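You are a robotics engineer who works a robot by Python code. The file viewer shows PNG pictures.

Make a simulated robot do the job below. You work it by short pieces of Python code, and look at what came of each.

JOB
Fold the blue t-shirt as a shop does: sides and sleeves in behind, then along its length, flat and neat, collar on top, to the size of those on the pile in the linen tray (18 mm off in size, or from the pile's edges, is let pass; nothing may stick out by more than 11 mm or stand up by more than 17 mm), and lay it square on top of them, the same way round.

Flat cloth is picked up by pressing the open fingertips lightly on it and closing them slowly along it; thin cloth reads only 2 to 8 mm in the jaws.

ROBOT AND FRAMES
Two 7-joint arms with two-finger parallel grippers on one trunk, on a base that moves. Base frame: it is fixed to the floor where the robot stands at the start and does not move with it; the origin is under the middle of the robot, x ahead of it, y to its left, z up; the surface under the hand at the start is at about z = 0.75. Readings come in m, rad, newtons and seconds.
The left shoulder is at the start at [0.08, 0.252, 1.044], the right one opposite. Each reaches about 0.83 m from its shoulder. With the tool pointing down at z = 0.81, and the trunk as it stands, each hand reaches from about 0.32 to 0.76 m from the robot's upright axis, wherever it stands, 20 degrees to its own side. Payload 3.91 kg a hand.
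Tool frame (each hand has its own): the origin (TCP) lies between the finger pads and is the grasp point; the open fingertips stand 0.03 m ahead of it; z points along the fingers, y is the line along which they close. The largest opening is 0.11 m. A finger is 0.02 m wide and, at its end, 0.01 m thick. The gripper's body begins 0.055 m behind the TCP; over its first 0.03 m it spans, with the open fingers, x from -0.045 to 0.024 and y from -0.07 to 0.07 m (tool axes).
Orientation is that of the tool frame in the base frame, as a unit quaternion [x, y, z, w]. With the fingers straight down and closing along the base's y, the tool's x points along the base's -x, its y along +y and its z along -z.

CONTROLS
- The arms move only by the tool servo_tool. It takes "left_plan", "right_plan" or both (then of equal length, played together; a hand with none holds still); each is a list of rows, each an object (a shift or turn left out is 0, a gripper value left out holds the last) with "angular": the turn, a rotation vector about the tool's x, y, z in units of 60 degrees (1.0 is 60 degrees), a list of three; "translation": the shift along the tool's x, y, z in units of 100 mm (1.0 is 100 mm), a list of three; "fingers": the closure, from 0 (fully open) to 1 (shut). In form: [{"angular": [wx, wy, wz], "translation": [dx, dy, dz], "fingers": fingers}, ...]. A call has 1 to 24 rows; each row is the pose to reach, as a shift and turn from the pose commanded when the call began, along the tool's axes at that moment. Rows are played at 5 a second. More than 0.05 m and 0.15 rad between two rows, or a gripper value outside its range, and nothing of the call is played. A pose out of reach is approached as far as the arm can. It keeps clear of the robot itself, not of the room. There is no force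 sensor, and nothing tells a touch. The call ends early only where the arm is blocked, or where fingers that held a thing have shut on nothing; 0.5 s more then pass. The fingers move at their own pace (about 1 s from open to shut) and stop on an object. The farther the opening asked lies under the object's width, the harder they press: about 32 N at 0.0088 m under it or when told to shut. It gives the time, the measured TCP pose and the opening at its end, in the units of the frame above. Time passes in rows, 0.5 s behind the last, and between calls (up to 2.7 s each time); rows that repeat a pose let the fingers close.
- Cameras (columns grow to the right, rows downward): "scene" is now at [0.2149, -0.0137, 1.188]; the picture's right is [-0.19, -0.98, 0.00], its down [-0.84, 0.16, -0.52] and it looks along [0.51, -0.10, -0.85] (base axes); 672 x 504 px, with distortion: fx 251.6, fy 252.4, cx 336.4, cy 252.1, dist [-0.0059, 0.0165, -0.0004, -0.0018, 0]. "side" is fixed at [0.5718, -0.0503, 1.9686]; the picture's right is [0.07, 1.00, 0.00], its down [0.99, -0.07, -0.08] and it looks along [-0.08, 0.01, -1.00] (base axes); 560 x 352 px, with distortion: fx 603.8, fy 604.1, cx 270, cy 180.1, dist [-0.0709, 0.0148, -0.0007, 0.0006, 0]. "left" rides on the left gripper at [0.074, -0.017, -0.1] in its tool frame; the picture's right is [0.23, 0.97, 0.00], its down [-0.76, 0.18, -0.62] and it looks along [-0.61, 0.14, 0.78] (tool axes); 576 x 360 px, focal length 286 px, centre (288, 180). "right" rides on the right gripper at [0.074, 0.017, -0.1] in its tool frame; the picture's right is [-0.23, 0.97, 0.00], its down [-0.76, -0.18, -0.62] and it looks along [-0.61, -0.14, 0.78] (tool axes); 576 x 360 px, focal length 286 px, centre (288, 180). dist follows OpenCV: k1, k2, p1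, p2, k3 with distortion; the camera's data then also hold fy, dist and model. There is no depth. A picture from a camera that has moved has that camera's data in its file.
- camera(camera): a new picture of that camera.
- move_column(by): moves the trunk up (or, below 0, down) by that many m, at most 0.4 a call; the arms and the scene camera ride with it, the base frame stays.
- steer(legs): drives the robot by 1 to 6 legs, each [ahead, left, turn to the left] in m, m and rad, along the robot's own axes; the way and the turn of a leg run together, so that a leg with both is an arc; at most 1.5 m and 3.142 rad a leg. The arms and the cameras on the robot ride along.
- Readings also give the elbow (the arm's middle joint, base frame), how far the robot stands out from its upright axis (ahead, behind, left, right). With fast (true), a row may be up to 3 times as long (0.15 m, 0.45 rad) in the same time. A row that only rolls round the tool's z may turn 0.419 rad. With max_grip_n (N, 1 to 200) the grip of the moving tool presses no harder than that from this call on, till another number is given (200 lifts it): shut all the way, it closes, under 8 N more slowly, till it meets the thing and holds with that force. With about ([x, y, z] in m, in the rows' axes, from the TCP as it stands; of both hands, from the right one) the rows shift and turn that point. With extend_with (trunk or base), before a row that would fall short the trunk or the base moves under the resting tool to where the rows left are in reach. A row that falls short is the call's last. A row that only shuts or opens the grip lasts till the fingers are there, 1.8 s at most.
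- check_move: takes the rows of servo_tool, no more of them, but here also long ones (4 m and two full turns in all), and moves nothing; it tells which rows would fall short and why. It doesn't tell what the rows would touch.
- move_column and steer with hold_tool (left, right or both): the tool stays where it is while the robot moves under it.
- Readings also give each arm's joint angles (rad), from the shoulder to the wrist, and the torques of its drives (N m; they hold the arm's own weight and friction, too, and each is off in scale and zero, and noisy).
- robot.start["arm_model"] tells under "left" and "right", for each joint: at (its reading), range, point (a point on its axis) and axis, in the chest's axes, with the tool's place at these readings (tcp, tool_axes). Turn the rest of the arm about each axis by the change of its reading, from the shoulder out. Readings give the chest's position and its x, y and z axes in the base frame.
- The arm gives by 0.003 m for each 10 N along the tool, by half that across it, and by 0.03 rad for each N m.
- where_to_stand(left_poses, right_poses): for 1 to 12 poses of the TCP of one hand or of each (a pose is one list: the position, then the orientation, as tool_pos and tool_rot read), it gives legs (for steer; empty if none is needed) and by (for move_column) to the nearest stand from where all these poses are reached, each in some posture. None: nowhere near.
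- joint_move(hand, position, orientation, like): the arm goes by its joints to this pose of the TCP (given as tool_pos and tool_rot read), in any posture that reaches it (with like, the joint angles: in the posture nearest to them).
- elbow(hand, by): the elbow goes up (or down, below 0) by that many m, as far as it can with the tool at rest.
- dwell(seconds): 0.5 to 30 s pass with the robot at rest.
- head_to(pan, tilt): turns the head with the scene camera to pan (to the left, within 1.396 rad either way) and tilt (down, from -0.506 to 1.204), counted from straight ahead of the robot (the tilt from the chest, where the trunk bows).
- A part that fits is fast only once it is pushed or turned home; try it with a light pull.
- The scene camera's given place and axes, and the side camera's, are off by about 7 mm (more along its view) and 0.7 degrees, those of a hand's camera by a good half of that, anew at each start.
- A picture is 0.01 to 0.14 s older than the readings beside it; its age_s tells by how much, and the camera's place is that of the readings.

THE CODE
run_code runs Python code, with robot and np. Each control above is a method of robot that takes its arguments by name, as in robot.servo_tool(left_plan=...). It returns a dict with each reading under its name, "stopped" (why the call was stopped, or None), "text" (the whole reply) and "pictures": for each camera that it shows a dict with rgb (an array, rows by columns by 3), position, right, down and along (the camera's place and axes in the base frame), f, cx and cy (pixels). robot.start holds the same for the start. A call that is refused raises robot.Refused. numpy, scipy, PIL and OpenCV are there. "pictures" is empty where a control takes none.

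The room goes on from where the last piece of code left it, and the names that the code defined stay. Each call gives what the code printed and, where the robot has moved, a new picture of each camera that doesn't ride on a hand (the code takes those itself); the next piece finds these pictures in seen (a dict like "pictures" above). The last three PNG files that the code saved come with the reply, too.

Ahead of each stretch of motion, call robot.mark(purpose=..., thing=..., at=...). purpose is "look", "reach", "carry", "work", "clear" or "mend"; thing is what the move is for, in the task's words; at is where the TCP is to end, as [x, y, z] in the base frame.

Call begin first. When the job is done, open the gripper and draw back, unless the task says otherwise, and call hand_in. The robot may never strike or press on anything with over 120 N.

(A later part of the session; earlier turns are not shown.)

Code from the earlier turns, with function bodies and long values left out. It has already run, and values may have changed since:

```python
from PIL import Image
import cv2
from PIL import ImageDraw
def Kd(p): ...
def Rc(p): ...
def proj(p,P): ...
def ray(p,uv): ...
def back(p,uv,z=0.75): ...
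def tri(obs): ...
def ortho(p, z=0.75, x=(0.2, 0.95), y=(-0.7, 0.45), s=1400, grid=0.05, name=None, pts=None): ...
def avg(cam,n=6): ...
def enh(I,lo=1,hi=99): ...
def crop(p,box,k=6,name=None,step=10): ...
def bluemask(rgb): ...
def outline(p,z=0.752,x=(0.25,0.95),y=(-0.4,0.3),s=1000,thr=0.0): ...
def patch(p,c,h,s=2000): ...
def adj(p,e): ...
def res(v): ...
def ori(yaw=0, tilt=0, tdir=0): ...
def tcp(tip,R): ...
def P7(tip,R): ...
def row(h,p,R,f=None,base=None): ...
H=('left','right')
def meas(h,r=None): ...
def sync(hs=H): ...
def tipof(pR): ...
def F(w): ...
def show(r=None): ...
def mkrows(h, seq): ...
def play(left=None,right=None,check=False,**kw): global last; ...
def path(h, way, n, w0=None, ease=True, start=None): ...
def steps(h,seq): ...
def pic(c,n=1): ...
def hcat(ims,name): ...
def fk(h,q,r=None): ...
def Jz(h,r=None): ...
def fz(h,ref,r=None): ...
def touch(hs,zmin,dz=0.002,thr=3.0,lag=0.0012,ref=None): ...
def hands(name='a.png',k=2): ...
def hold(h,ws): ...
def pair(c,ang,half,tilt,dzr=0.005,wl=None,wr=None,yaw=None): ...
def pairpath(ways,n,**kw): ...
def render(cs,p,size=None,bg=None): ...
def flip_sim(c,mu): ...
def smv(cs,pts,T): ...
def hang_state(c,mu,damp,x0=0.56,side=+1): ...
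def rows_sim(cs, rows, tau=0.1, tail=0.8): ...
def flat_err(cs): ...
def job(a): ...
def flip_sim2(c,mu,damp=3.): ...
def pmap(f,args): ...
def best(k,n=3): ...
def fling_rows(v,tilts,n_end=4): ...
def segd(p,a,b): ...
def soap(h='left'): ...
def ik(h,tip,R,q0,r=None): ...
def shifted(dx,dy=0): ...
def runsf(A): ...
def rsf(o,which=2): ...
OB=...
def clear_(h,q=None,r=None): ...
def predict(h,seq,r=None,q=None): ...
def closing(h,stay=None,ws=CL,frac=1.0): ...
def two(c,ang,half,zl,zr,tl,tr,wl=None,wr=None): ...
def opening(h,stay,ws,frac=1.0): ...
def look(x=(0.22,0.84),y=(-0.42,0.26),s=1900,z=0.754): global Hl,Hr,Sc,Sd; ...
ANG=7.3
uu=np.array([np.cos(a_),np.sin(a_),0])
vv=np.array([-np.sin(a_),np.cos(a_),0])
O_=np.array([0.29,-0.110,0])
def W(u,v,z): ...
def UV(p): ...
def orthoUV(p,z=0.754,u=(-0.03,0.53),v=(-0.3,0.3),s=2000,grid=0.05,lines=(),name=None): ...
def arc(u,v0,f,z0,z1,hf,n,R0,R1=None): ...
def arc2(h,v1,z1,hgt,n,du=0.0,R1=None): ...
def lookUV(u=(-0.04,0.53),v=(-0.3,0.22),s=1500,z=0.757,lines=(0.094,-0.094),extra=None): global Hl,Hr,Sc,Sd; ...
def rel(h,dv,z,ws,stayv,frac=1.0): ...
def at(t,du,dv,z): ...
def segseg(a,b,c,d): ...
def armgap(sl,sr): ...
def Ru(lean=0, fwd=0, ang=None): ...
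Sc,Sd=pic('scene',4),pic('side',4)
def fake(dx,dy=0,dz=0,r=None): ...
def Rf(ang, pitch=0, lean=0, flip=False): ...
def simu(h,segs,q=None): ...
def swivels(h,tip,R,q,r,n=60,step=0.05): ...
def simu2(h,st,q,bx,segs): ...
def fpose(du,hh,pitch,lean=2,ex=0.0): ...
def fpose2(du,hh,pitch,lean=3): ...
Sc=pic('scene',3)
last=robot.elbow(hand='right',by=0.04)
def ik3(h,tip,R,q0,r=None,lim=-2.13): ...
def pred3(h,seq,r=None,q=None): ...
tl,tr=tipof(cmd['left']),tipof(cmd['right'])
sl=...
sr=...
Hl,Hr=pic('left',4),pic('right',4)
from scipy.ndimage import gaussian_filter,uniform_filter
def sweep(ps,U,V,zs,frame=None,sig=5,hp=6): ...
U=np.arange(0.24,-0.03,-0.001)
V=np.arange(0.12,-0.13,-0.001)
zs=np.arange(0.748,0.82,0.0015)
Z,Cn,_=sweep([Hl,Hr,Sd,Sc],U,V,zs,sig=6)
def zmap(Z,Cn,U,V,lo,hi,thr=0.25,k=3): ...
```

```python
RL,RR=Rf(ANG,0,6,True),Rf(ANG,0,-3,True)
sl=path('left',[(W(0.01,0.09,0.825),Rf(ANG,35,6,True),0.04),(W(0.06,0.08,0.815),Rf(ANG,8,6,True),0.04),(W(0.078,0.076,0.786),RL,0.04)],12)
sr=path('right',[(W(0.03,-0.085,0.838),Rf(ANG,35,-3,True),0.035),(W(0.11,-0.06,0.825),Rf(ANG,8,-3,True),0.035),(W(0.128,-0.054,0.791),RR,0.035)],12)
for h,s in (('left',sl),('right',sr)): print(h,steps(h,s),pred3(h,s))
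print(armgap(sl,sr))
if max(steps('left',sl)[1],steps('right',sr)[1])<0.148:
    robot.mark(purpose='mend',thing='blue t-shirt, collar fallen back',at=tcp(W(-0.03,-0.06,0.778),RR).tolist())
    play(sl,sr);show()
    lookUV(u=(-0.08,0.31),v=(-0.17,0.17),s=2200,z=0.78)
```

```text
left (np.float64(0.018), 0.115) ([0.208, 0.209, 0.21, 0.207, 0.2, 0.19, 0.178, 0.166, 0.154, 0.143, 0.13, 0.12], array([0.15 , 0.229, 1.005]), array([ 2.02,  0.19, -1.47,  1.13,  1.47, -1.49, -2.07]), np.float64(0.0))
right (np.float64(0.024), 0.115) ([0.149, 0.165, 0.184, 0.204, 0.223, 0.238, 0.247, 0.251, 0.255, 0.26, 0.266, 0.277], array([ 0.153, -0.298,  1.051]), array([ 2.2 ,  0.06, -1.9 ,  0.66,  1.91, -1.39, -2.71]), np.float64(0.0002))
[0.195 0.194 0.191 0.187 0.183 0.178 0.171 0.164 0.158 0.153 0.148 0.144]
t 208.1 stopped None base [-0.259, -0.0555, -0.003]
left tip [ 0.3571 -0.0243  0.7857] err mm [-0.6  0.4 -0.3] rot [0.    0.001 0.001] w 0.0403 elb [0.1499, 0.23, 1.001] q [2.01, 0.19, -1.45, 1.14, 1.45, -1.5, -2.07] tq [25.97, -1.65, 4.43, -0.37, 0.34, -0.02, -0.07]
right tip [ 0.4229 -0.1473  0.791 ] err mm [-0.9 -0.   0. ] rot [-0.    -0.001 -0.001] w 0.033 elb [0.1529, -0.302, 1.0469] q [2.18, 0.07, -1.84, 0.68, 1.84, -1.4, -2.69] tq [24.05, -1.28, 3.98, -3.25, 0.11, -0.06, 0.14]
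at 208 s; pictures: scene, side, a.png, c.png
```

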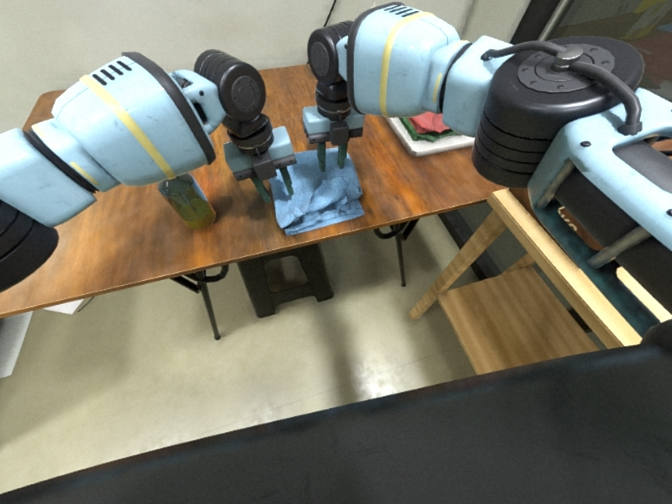

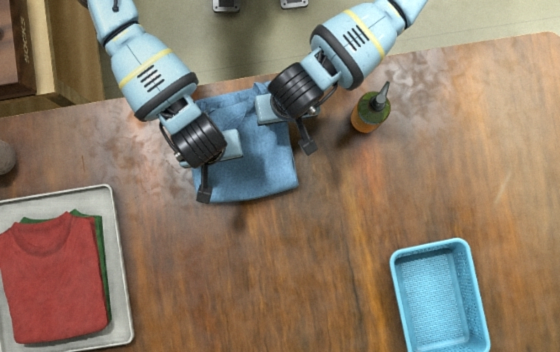

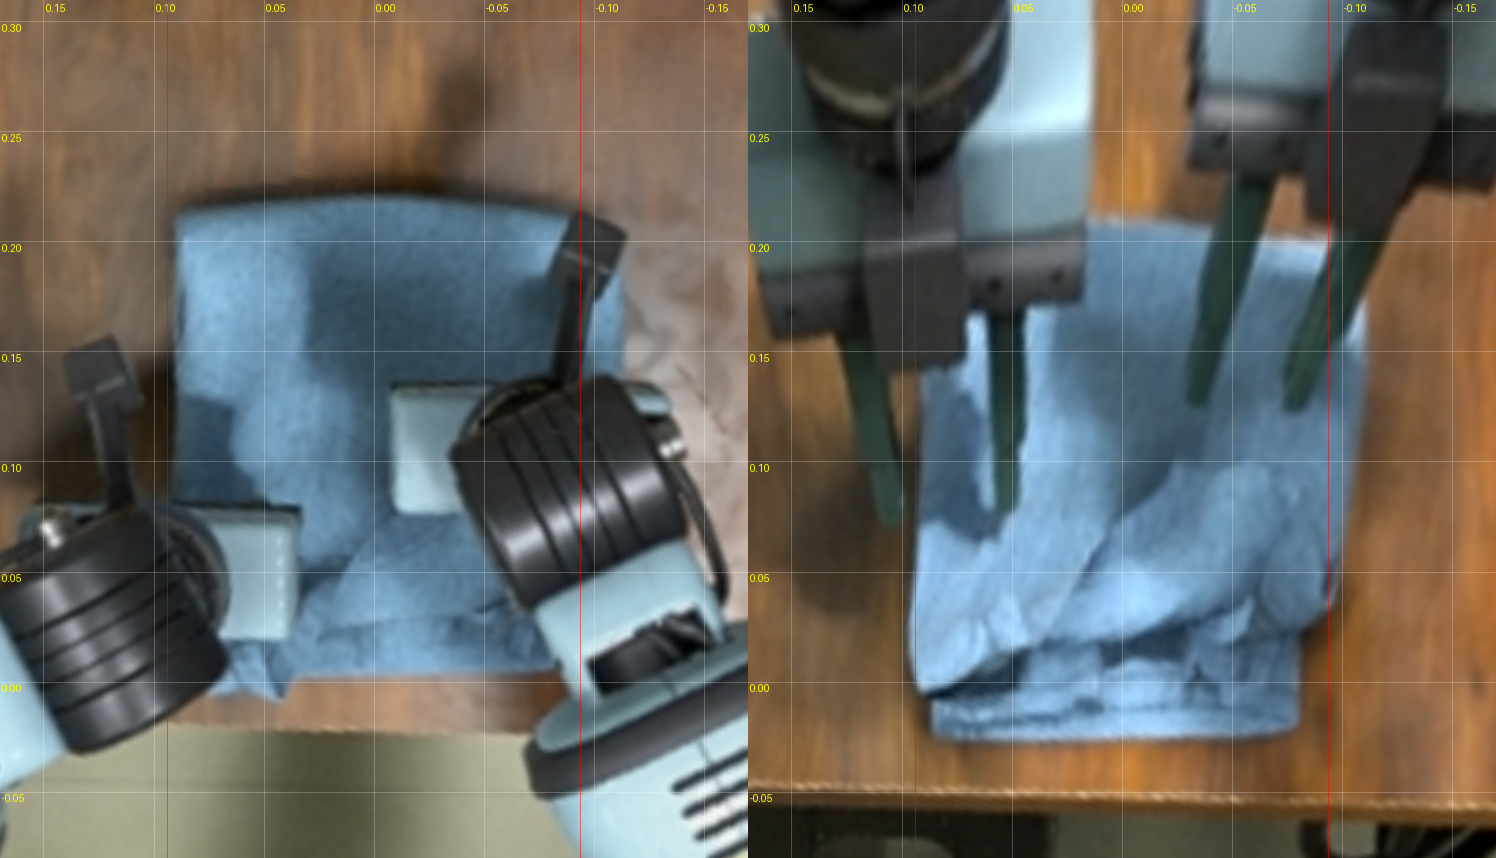

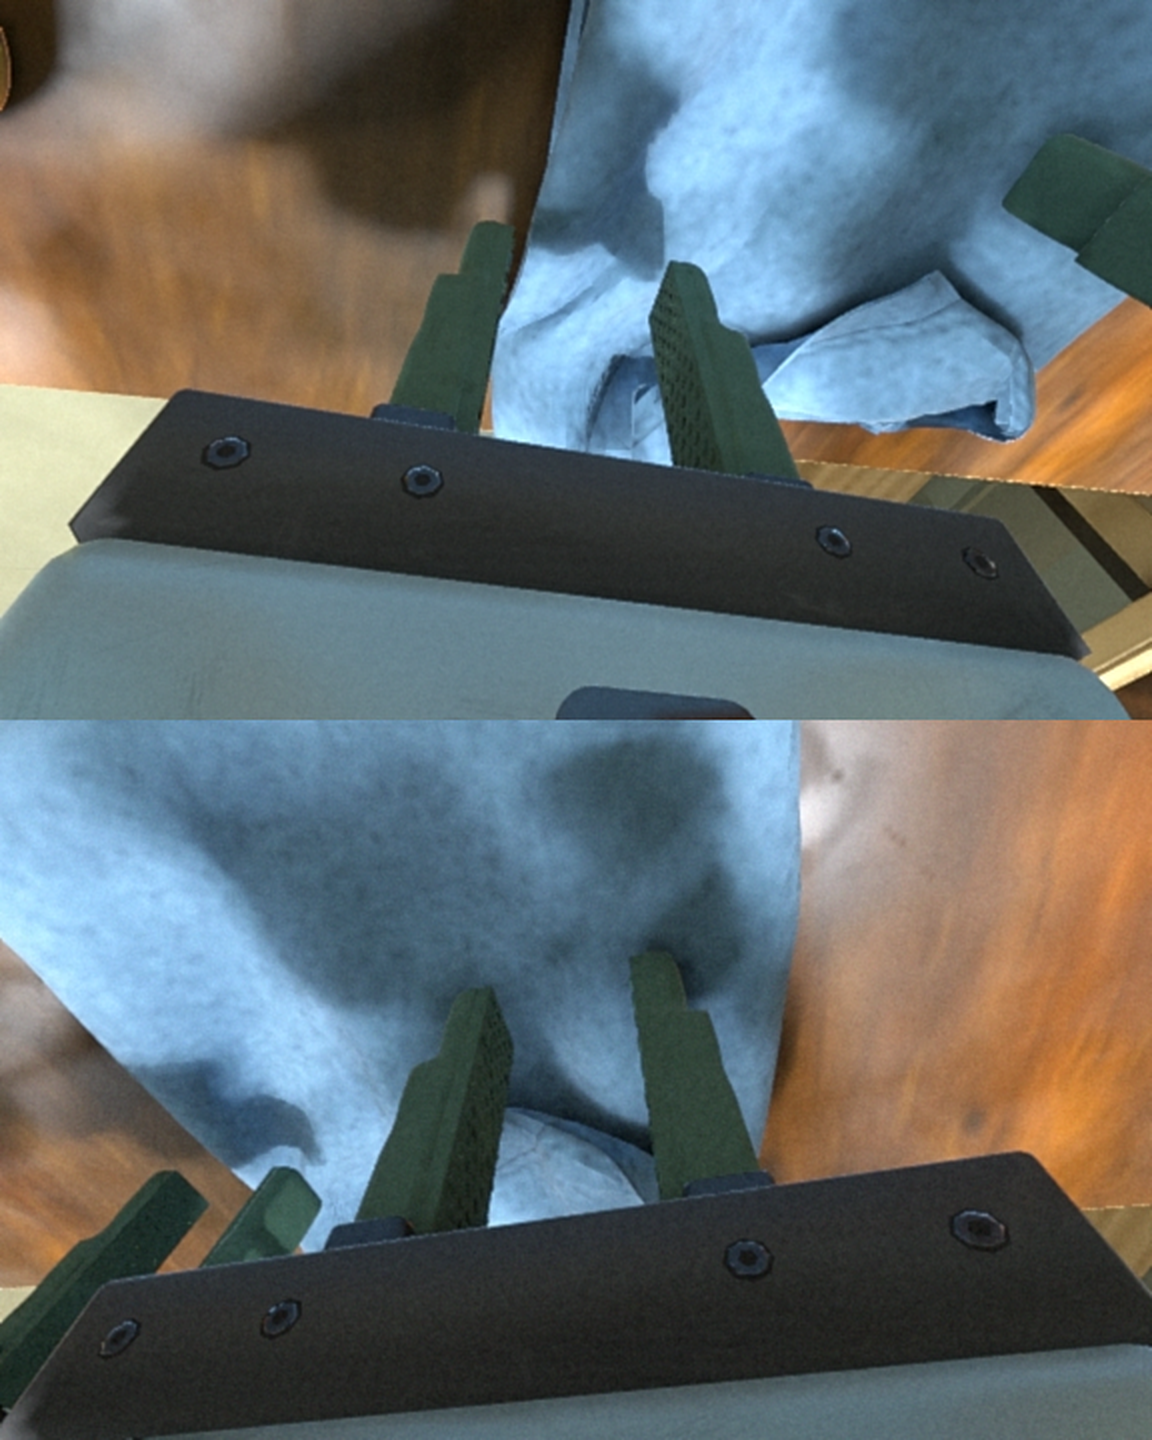

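```python
sr=path('right',[(W(0.105,-0.054,0.7835),RR,None),(W(0.05,-0.055,0.781),RR,None),(W(0.0,-0.057,0.778),RR,None),(W(-0.04,-0.058,0.778),RR,None)],13)
sl=path('left',[(W(0.06,0.076,0.780),RL,None),(W(0.0,0.076,0.777),RL,None),(W(-0.04,0.076,0.776),RL,None)],13)
for h,s in (('left',sl),('right',sr)): print(h,steps(h,s),pred3(h,s))
print(armgap(sl,sr))
play(sl,sr);show()
lookUV(u=(-0.08,0.31),v=(-0.17,0.17),s=2200,z=0.775)
```

```text
left (np.float64(0.012), 0.0) ([0.119, 0.119, 0.12, 0.123, 0.126, 0.129, 0.133, 0.138, 0.142, 0.146, 0.15, 0.153, 0.156], array([0.14 , 0.276, 0.985]), array([ 1.96,  0.33, -1.48,  1.68,  1.4 , -1.51, -1.67]), np.float64(0.0002))
right (np.float64(0.017), 0.0) ([0.264, 0.255, 0.246, 0.239, 0.233, 0.228, 0.223, 0.22, 0.218, 0.217, 0.216, 0.216, 0.215], array([ 0.12 , -0.446,  1.085]), array([ 2.31,  0.51, -1.93,  1.74,  1.7 , -1.23, -2.1 ]), np.float64(0.0001))
[0.143 0.142 0.141 0.14  0.139 0.139 0.138 0.138 0.138 0.138 0.139 0.139
 0.139]
t 211.1 stopped None base [-0.259, -0.0555, -0.003]
left tip [ 0.2404 -0.0394  0.776 ] err mm [-0.5  0.3 -0. ] rot [ 0.001 -0.005 -0.001] w 0.0403 elb [0.1399, 0.2771, 0.99] q [1.98, 0.33, -1.5, 1.68, 1.41, -1.5, -1.67] tq [22.73, -1.05, 4.91, -0.03, 0.18, 0.06, -0.21]
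right tip [ 0.2572 -0.1725  0.778 ] err mm [-0.6  0.3  0. ] rot [-0.004 -0.002 -0.003] w 0.033 elb [0.1201, -0.4418, 1.0938] q [2.35, 0.5, -1.98, 1.74, 1.72, -1.2, -2.09] tq [18.42, -0.98, 7.0, -2.83, 0.09, -0.08, 0.1]
at 211 s; pictures: scene, side, a.png, c.png
```

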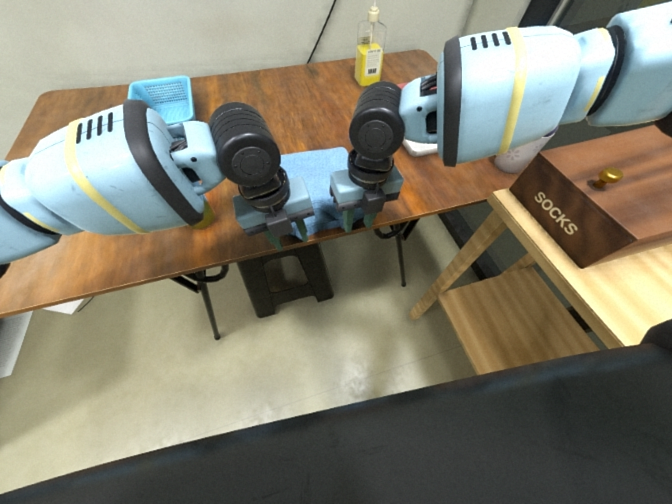

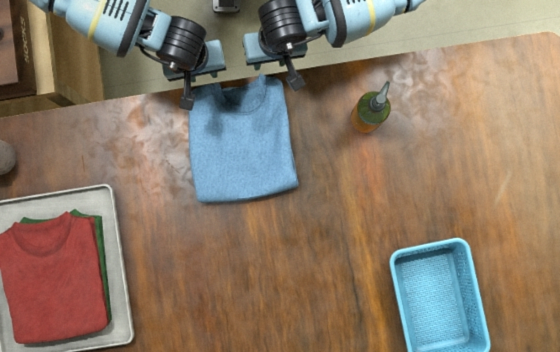

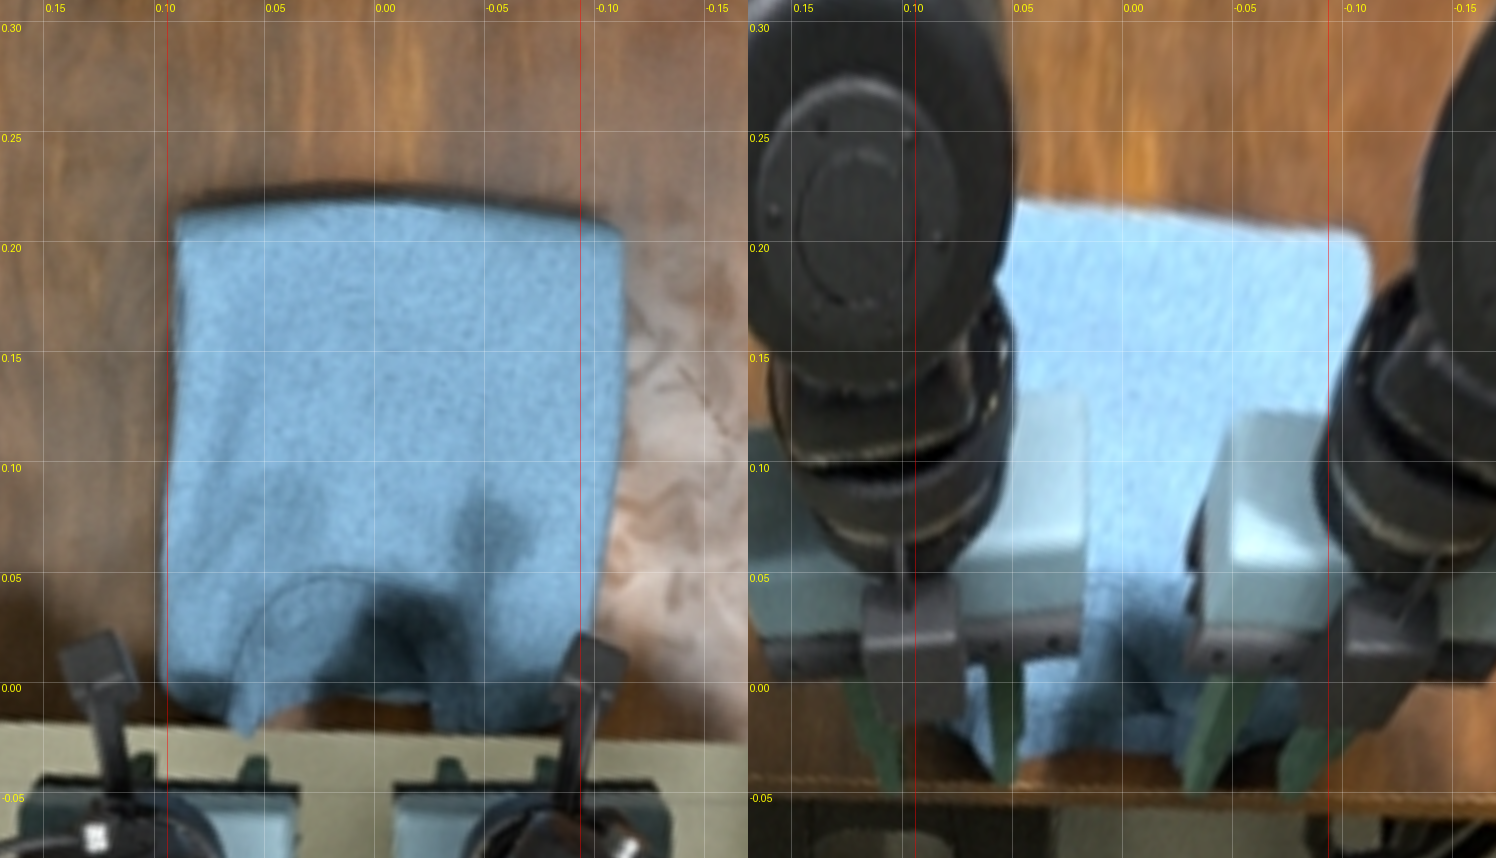

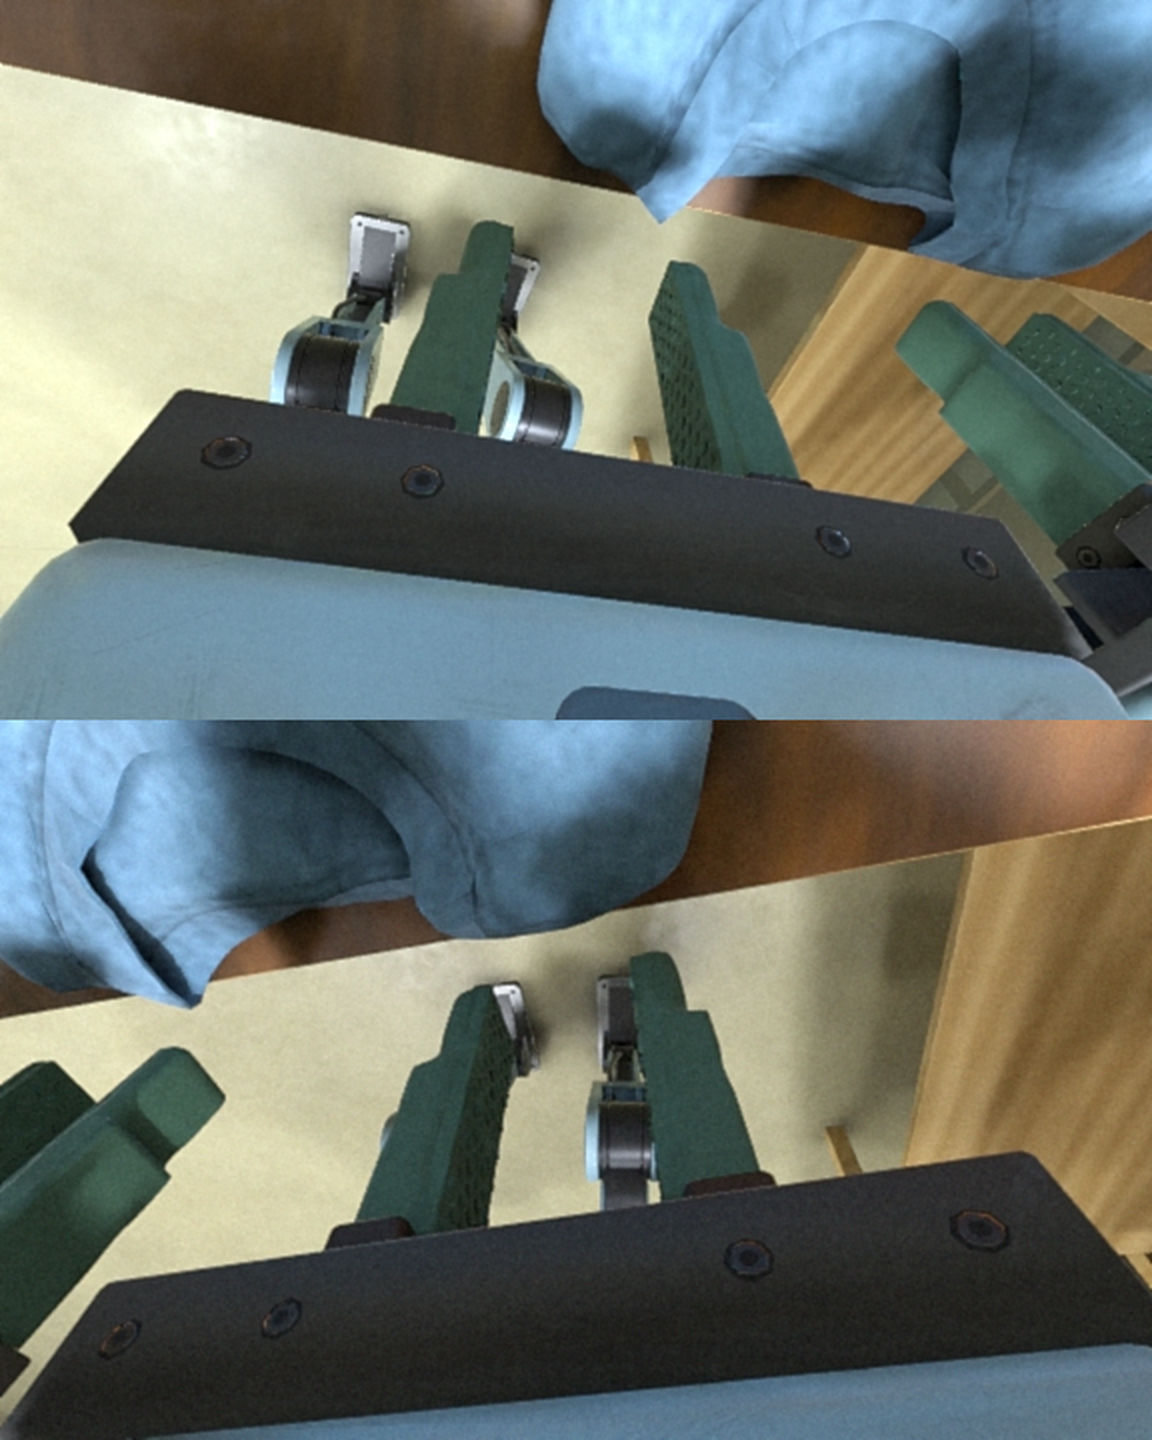

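```python
Sd=pic('side',6);Sd_fold=Sd
PA=np.radians(6.5);pa=np.array([np.cos(PA),np.sin(PA),0]);pb=np.array([-np.sin(PA),np.cos(PA),0]);PO=np.array([0.642,-0.49,0])
def orthoF(p,O,ang,z,u,v,s,grid=0.02):
    global O_,uu,vv
    sv=(O_,uu,vv);a=np.radians(ang);O_,uu,vv=np.array([O[0],O[1],0.]),np.array([np.cos(a),np.sin(a),0]),np.array([-np.sin(a),np.cos(a),0])
    try: return orthoUV(p,z,u,v,s,grid)
    finally: O_,uu,vv=sv
hcat([orthoF(Sd,PO,6.5,0.78,(-0.16,0.16),(-0.14,0.14),3000),orthoF(Sd,W(0.098,-0.006,0),ANG-1.5,0.772,(-0.16,0.16),(-0.14,0.14),3000)],'a.png')
def PW(a,b,z): return PO+a*pa+b*pb+[0,0,z]
for pt in (0,30):
  lp=[P7(PW(0.10,0.075,1.0),Rf(6.5,pt,8,True)),P7(PW(-0.085,0.075,0.80),Rf(6.5,0,8,True))]
  rp=[P7(PW(0.10,-0.075,1.0),Rf(6.5,pt,-8,True)),P7(PW(-0.085,-0.075,0.80),Rf(6.5,0,-8,True))]
  r=robot.where_to_stand(left_poses=lp,right_poses=rp);print(pt,r['text'] if r else r)
print(last['stands out'])
```

```text
0 legs: None
by: None
30 legs: [[0.375, -0.15, 0.0], [0.0, 0.0, -0.262]]
by: 0.2
[0.62, 0.32, 0.39, 0.46]
at 211 s; pictures: scene, side, a.png
```

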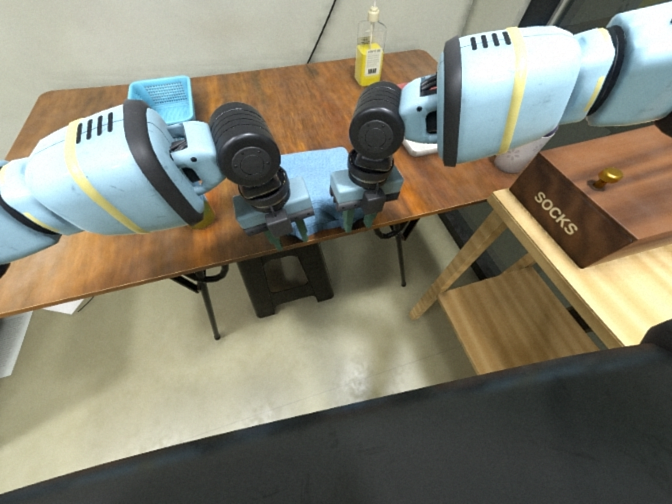

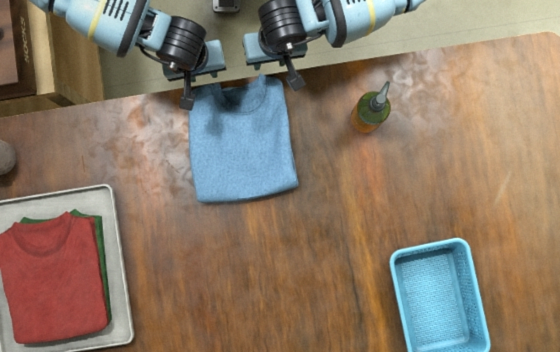

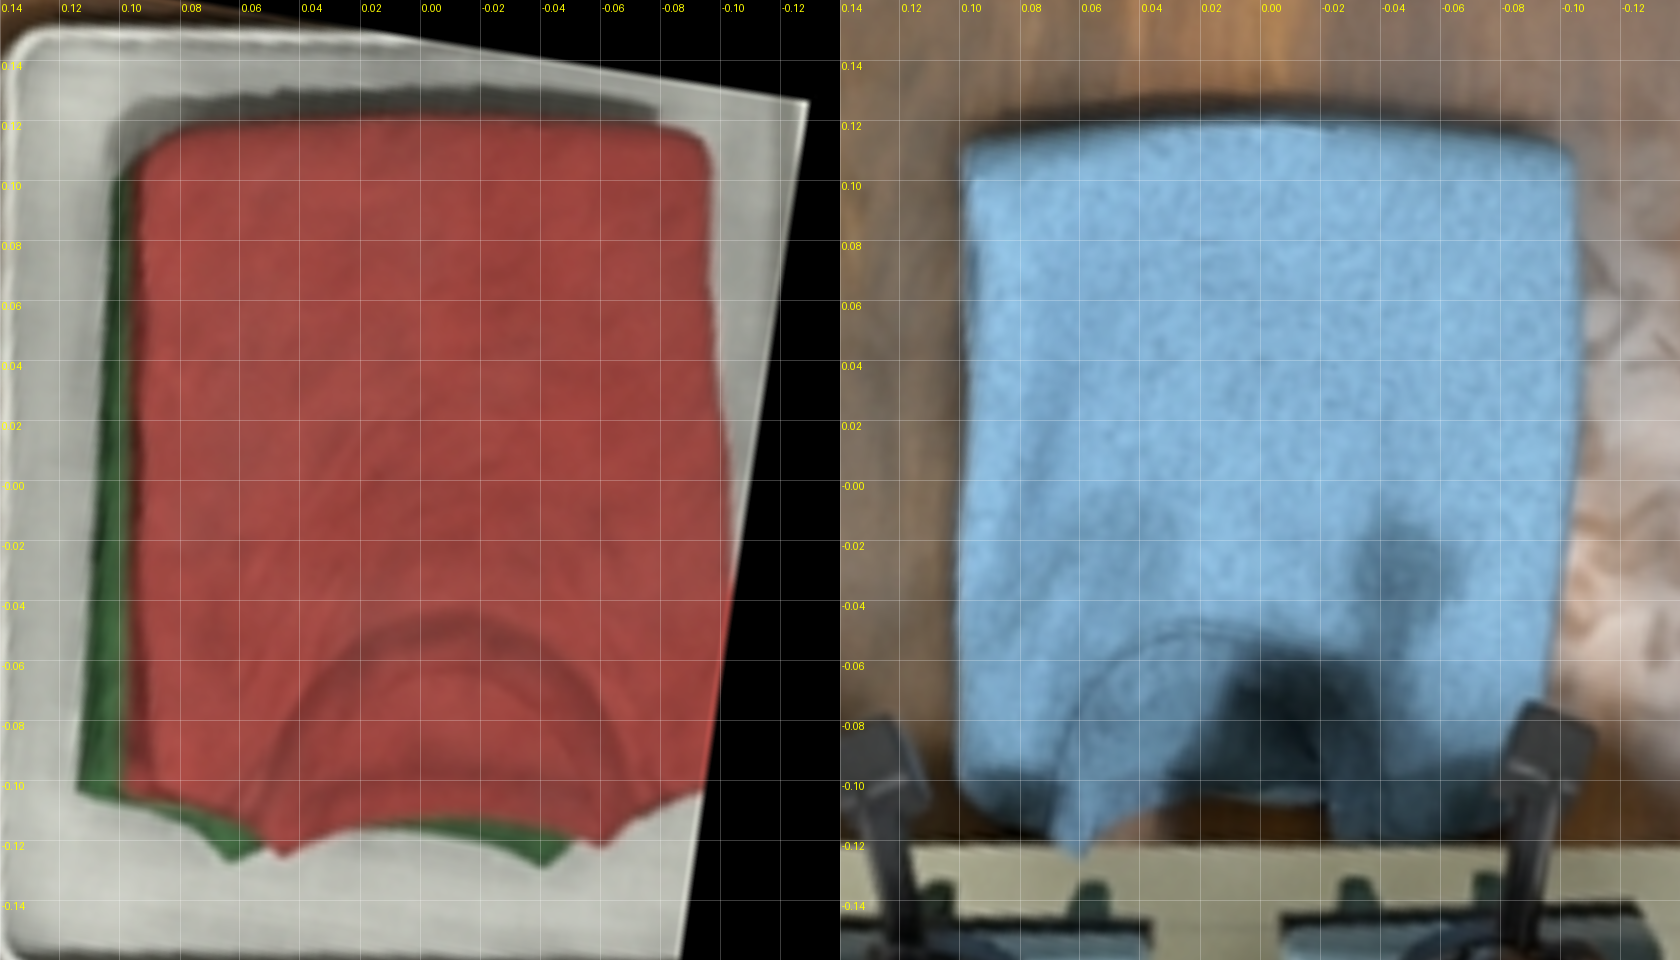

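```python
Sc=pic('scene',10);Hl,Hr=pic('left',4),pic('right',4)
a=Image.fromarray(Sc['rgb'][190:255,270:380]).resize((1320,780),Image.BICUBIC)
b=Image.fromarray((255*(Hl['rgb'][0:160,340:576]/255.)**0.8).astype(np.uint8)).resize((708,480),Image.LANCZOS)
c=Image.fromarray((255*(Hr['rgb'][0:160,130:366]/255.)**0.8).astype(np.uint8)).resize((708,480),Image.LANCZOS)
I=Image.new('RGB',(1416,1260));I.paste(a,(0,0));I.paste(b,(0,780));I.paste(c,(708,780));I.save('a.png')
```

```text
at 211 s; pictures: a.png
```

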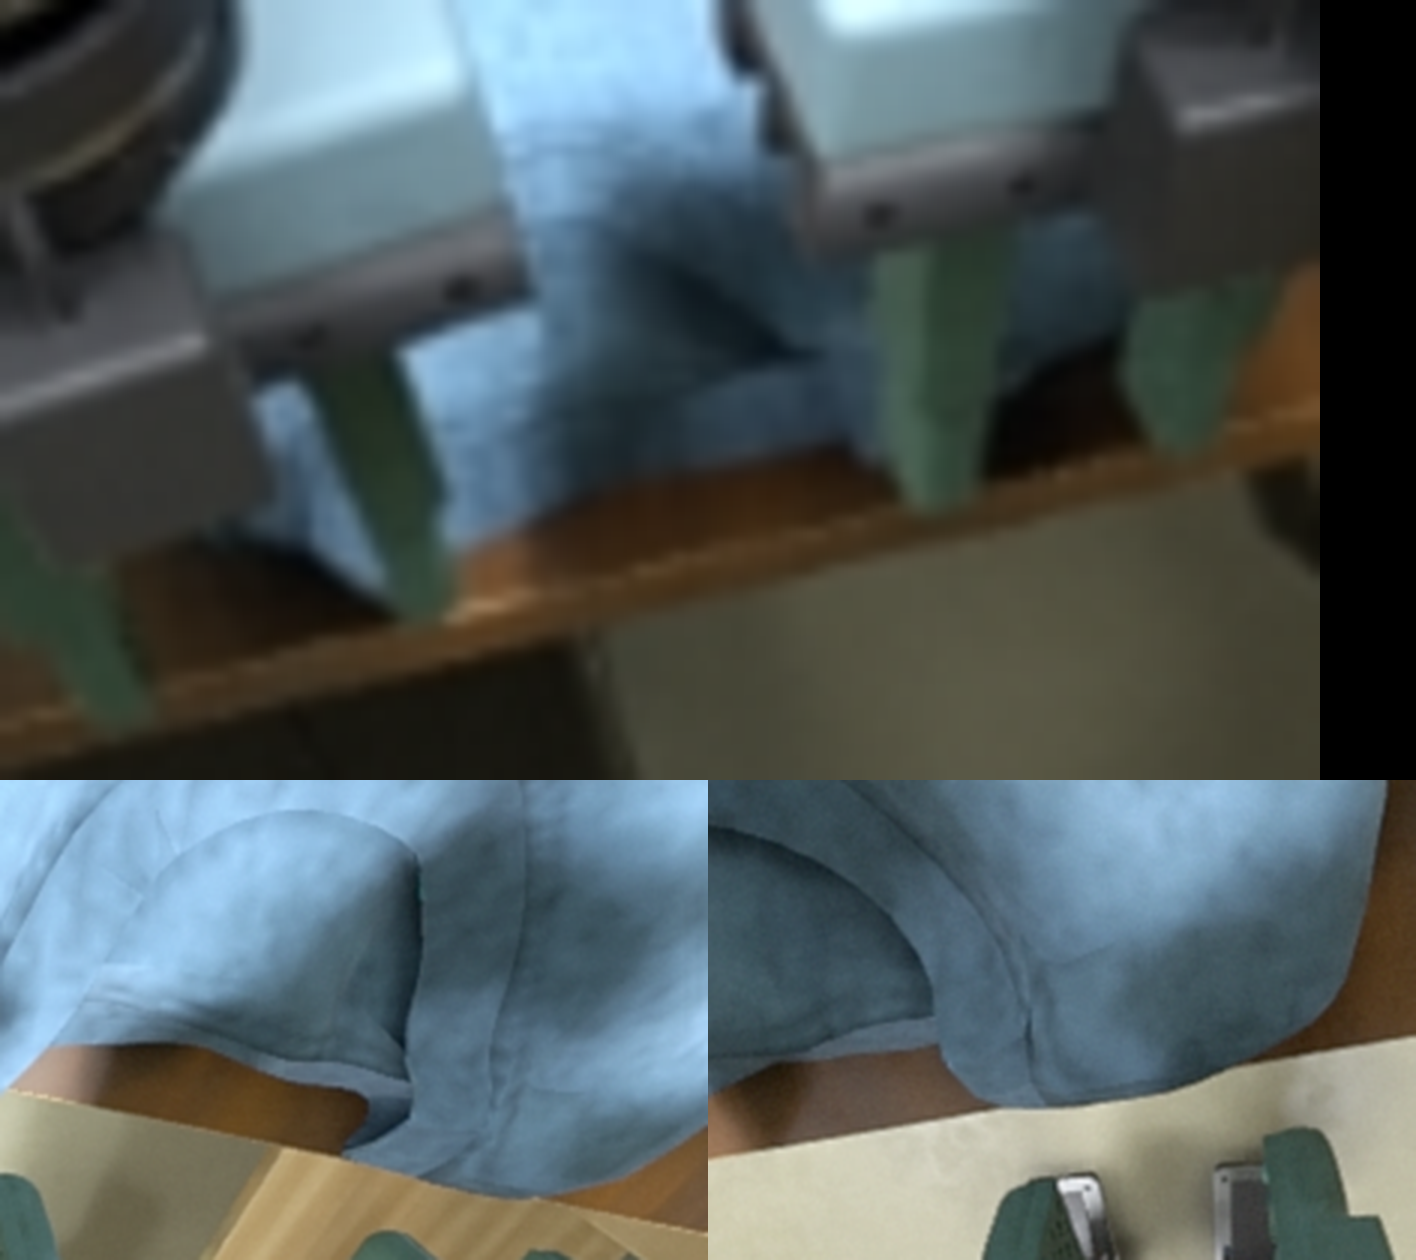

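```python
AP=ANG-1.5
RL,RR=Rf(AP,0,3,True),Rf(AP,0,-3,True)
sl=path('left',[(W(-0.03,0.082,0.797),RL,0.043),(W(0.01,0.0875,0.803),RL,0.045),(W(0.025,0.0875,0.788),RL,0.045)],8)
sr=path('right',[(W(-0.03,-0.072,0.802),RR,0.04),(W(0.008,-0.093,0.81),RR,0.045),(W(0.024,-0.0955,0.795),RR,0.045)],8)
for h,s in (('left',sl),('right',sr)): print(h,steps(h,s),pred3(h,s))
print(pred3('left',sl+[(W(0.025,0.07,0.757),Rf(AP,0,11.5,True),None)]),pred3('right',sr+[(W(0.025,-0.078,0.76),Rf(AP,0,-14,True),None)]))
robot.mark(purpose='reach',thing='folded blue t-shirt, near corners',at=tcp(W(0.025,0.0875,0.757),RL).tolist())
play(sl,sr);show()
Hl,Hr=hands('c.png');Sc=pic('scene',6)
a=Image.fromarray(Sc['rgb'][170:255,250:390]).resize((1400,850),Image.BICUBIC);a.save('b.png')
hcat([orthoUV(p,z,(-0.04,0.12),(-0.13,0.13),3000,0.02) for p,z in ((Hl,0.772),(Hr,0.776))],'a.png')
```

```text
left (np.float64(0.015), 0.024) ([0.158, 0.16, 0.159, 0.155, 0.15, 0.146, 0.14, 0.135], array([0.146, 0.258, 1.005]), array([ 2.02,  0.27, -1.49,  1.41,  1.46, -1.54, -1.9 ]), np.float64(0.0002))
right (np.float64(0.017), 0.01) ([0.227, 0.23, 0.232, 0.232, 0.231, 0.23, 0.227, 0.224], array([ 0.124, -0.434,  1.089]), array([ 2.33,  0.47, -1.94,  1.46,  1.81, -1.27, -2.33]), np.float64(0.0002))
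([0.158, 0.16, 0.159, 0.155, 0.15, 0.146, 0.14, 0.135, 0.115], array([0.14 , 0.269, 0.977]), array([ 1.93,  0.31, -1.47,  1.43,  1.43, -1.39, -1.93]), np.float64(0.0002)) ([0.227, 0.23, 0.232, 0.232, 0.231, 0.23, 0.227, 0.224, 0.186], array([ 0.121, -0.449,  1.055]), array([ 2.22,  0.53, -1.89,  1.44,  1.86, -1.13, -2.42]), np.float64(0.0002))
t 213.2 stopped None base [-0.259, -0.0555, -0.003]
left tip [ 0.3036 -0.0203  0.7879] err mm [-0.  -0.2 -0.1] rot [-0.002  0.001  0.003] w 0.0432 elb [0.1461, 0.2579, 1.0039] q [2.01, 0.27, -1.48, 1.41, 1.44, -1.55, -1.9] tq [24.64, -1.23, 4.42, -0.06, 0.09, 0.08, -0.16]
right tip [ 0.3261 -0.2017  0.7953] err mm [0.1 0.  0.3] rot [-0.002 -0.001  0.003] w 0.0432 elb [0.1251, -0.434, 1.089] q [2.32, 0.48, -1.93, 1.46, 1.79, -1.27, -2.33] tq [21.07, -0.55, 6.74, -2.56, 0.06, 0.0, 0.18]
at 213 s; pictures: scene, side, c.png, b.png, a.png
```

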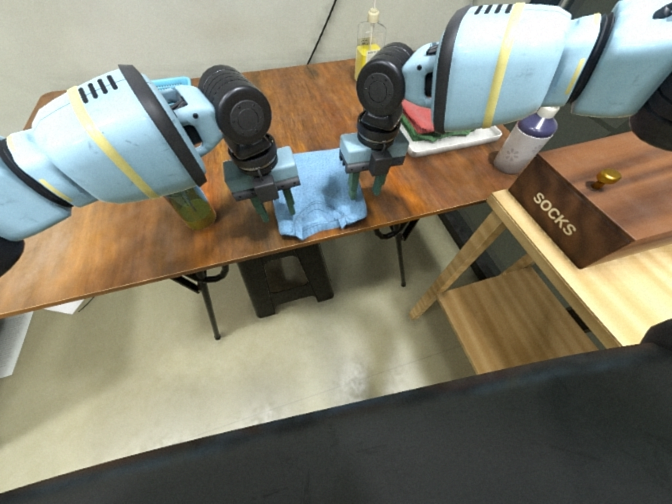

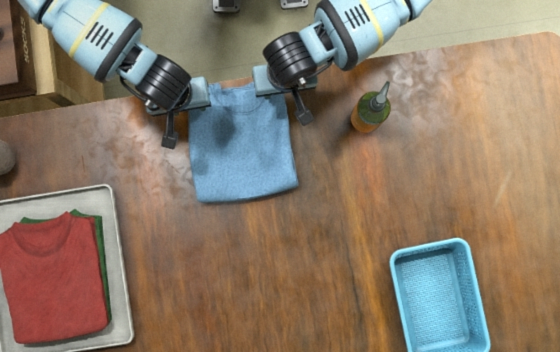

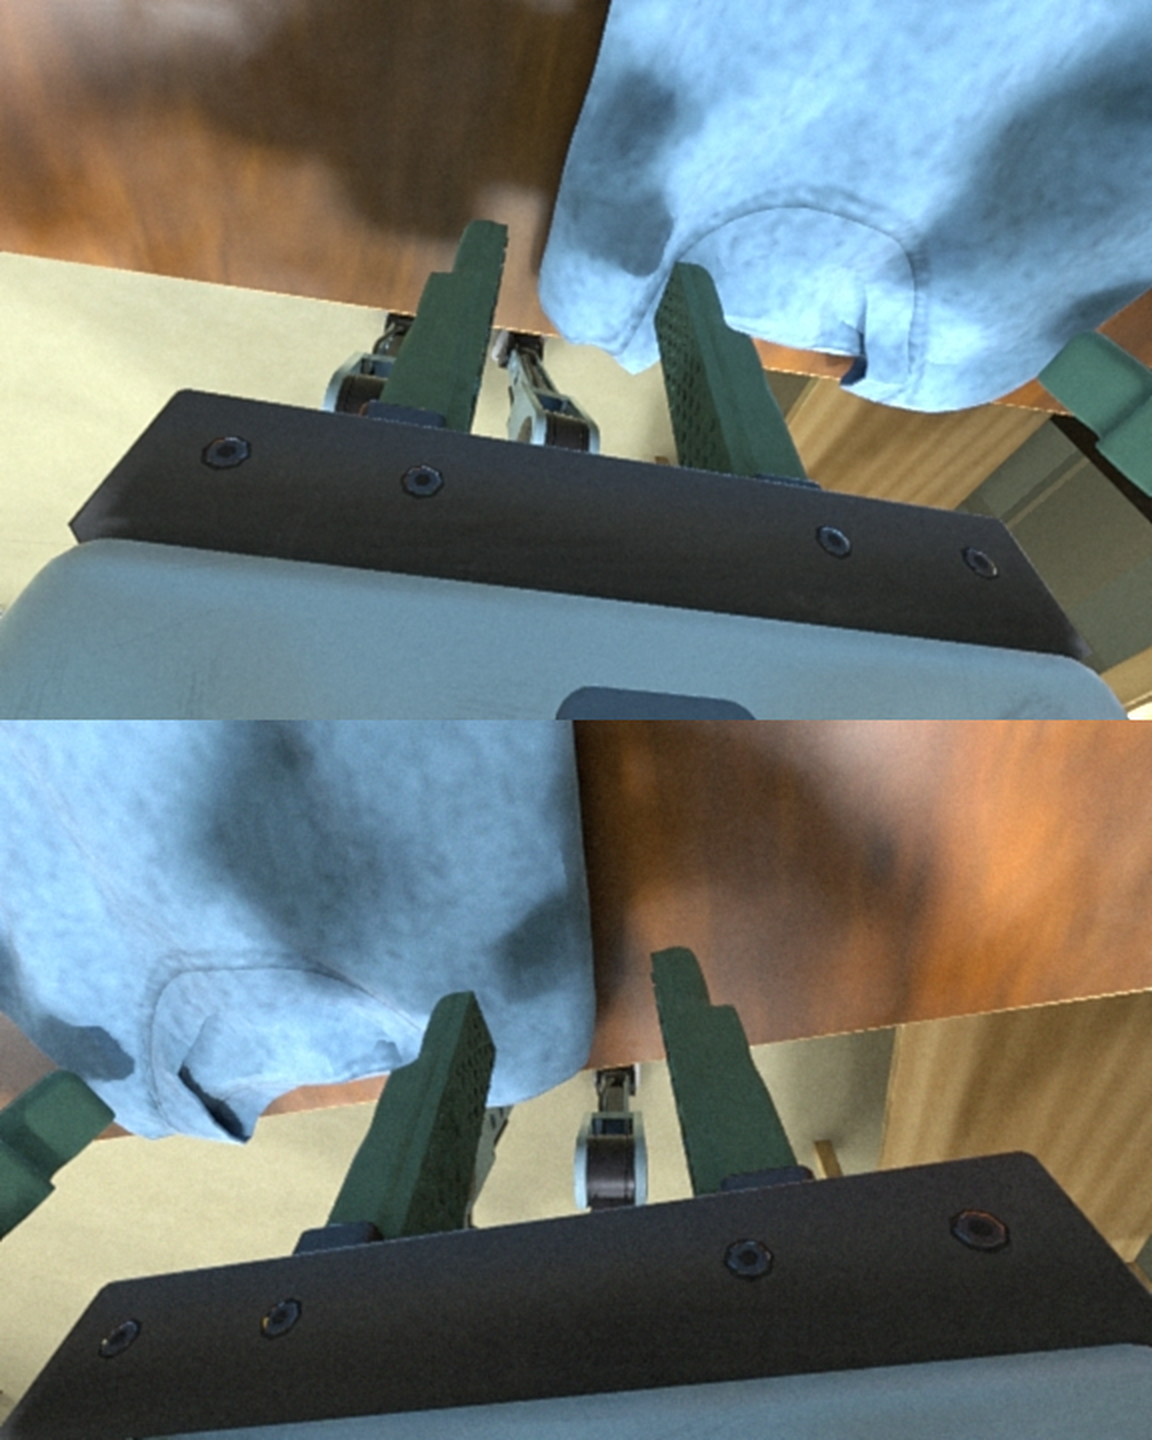

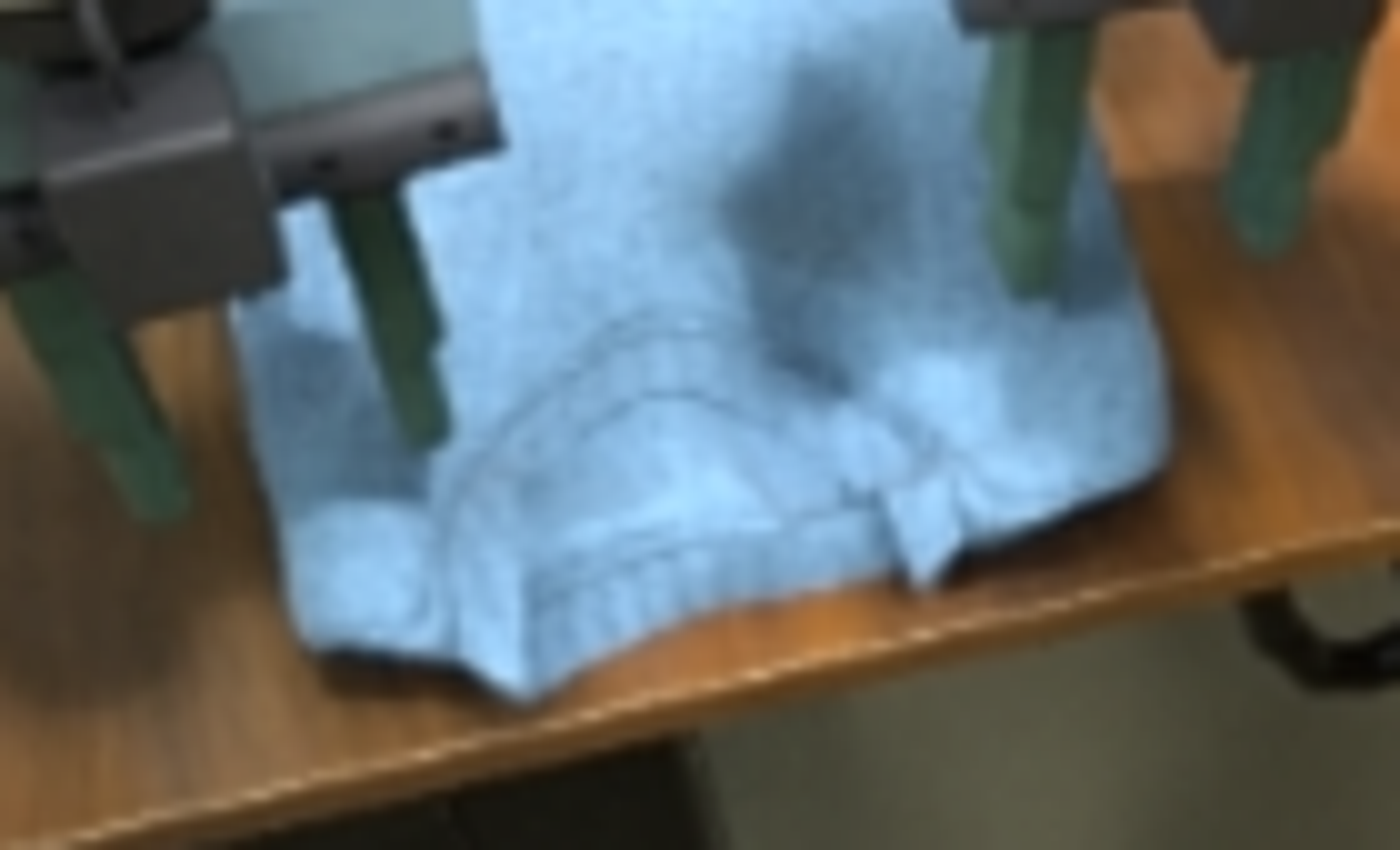

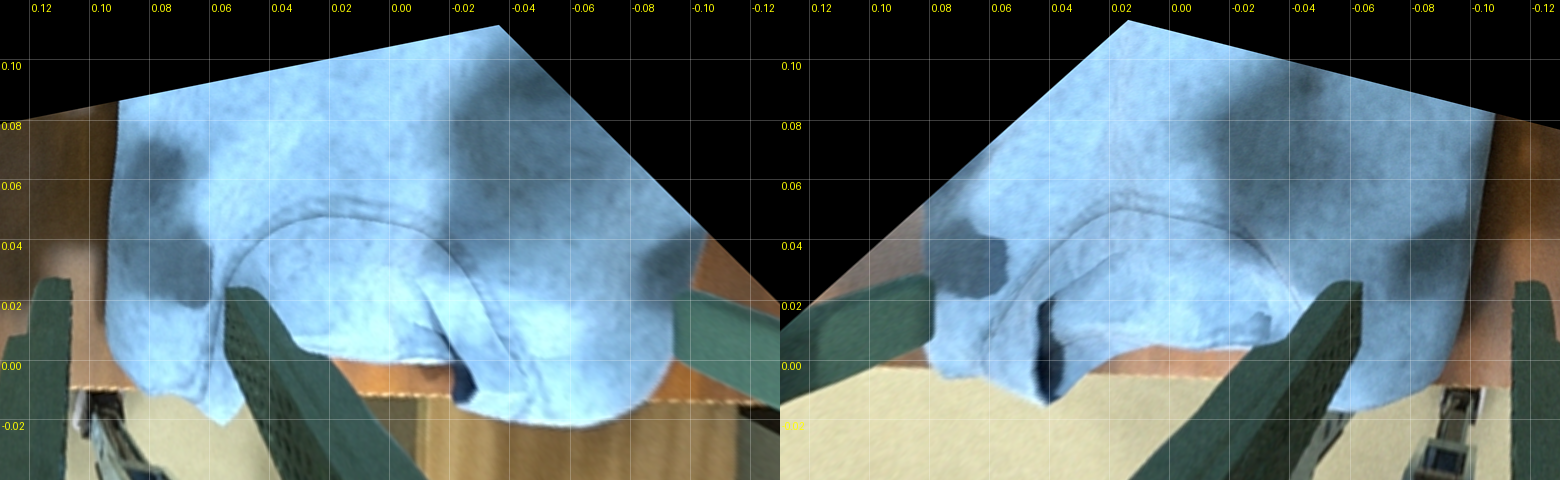

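```python
sl=path('left',[(W(0.025,0.0865,0.765),RL,None)],4);sr=path('right',[(W(0.026,-0.0935,0.771),RR,None)],4)
ref0=last;play(sl,sr);ref1=last;print([fz(h,ref0) for h in H])
touch(H,0.750,thr=3.0)
show();print(clear_('left'))
Hl,Hr=hands('c.png');Sc=pic('scene',6)
a=Image.fromarray(Sc['rgb'][170:255,250:390]).resize((1400,850),Image.BICUBIC);a.save('b.png')
```

```text
[-1.4811801487079084, -0.2209924340085034]
left z 0.7630 lag 0.2 mm  F 1.0
right z 0.7690 lag 0.1 mm  F 1.2
left z 0.7610 lag 0.7 mm  F 1.0
right z 0.7670 lag 0.3 mm  F 1.5
left z 0.7590 lag 0.4 mm  F 0.4
right z 0.7650 lag 0.2 mm  F 2.2
left z 0.7570 lag 0.9 mm  F 1.8
right z 0.7630 lag 0.4 mm  F 2.7
left z 0.7550 lag 0.9 mm  F 2.5
right z 0.7610 lag 1.1 mm  F 3.8
left z 0.7530 lag 1.8 mm  F 5.0
t 217.9 stopped None base [-0.259, -0.0555, -0.003]
left tip [ 0.3033 -0.0213  0.7547] err mm [-0.5 -0.1  1.6] rot [-0.006 -0.002  0.003] w 0.0432 elb [0.144, 0.2561, 0.9839] q [1.96, 0.26, -1.5, 1.4, 1.4, -1.5, -1.91] tq [22.51, -2.02, 3.74, -0.32, 0.02, 0.03, -0.09]
right tip [ 0.3274 -0.1993  0.762 ] err mm [-0.3  0.1  1. ] rot [-0.    -0.003  0.003] w 0.0432 elb [0.1288, -0.428, 1.0727] q [2.28, 0.46, -1.96, 1.44, 1.77, -1.21, -2.33] tq [19.41, -0.97, 5.89, -2.44, 0.2, -0.24, 0.2]
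0.123
at 219 s; pictures: scene, side, c.png, b.png
```

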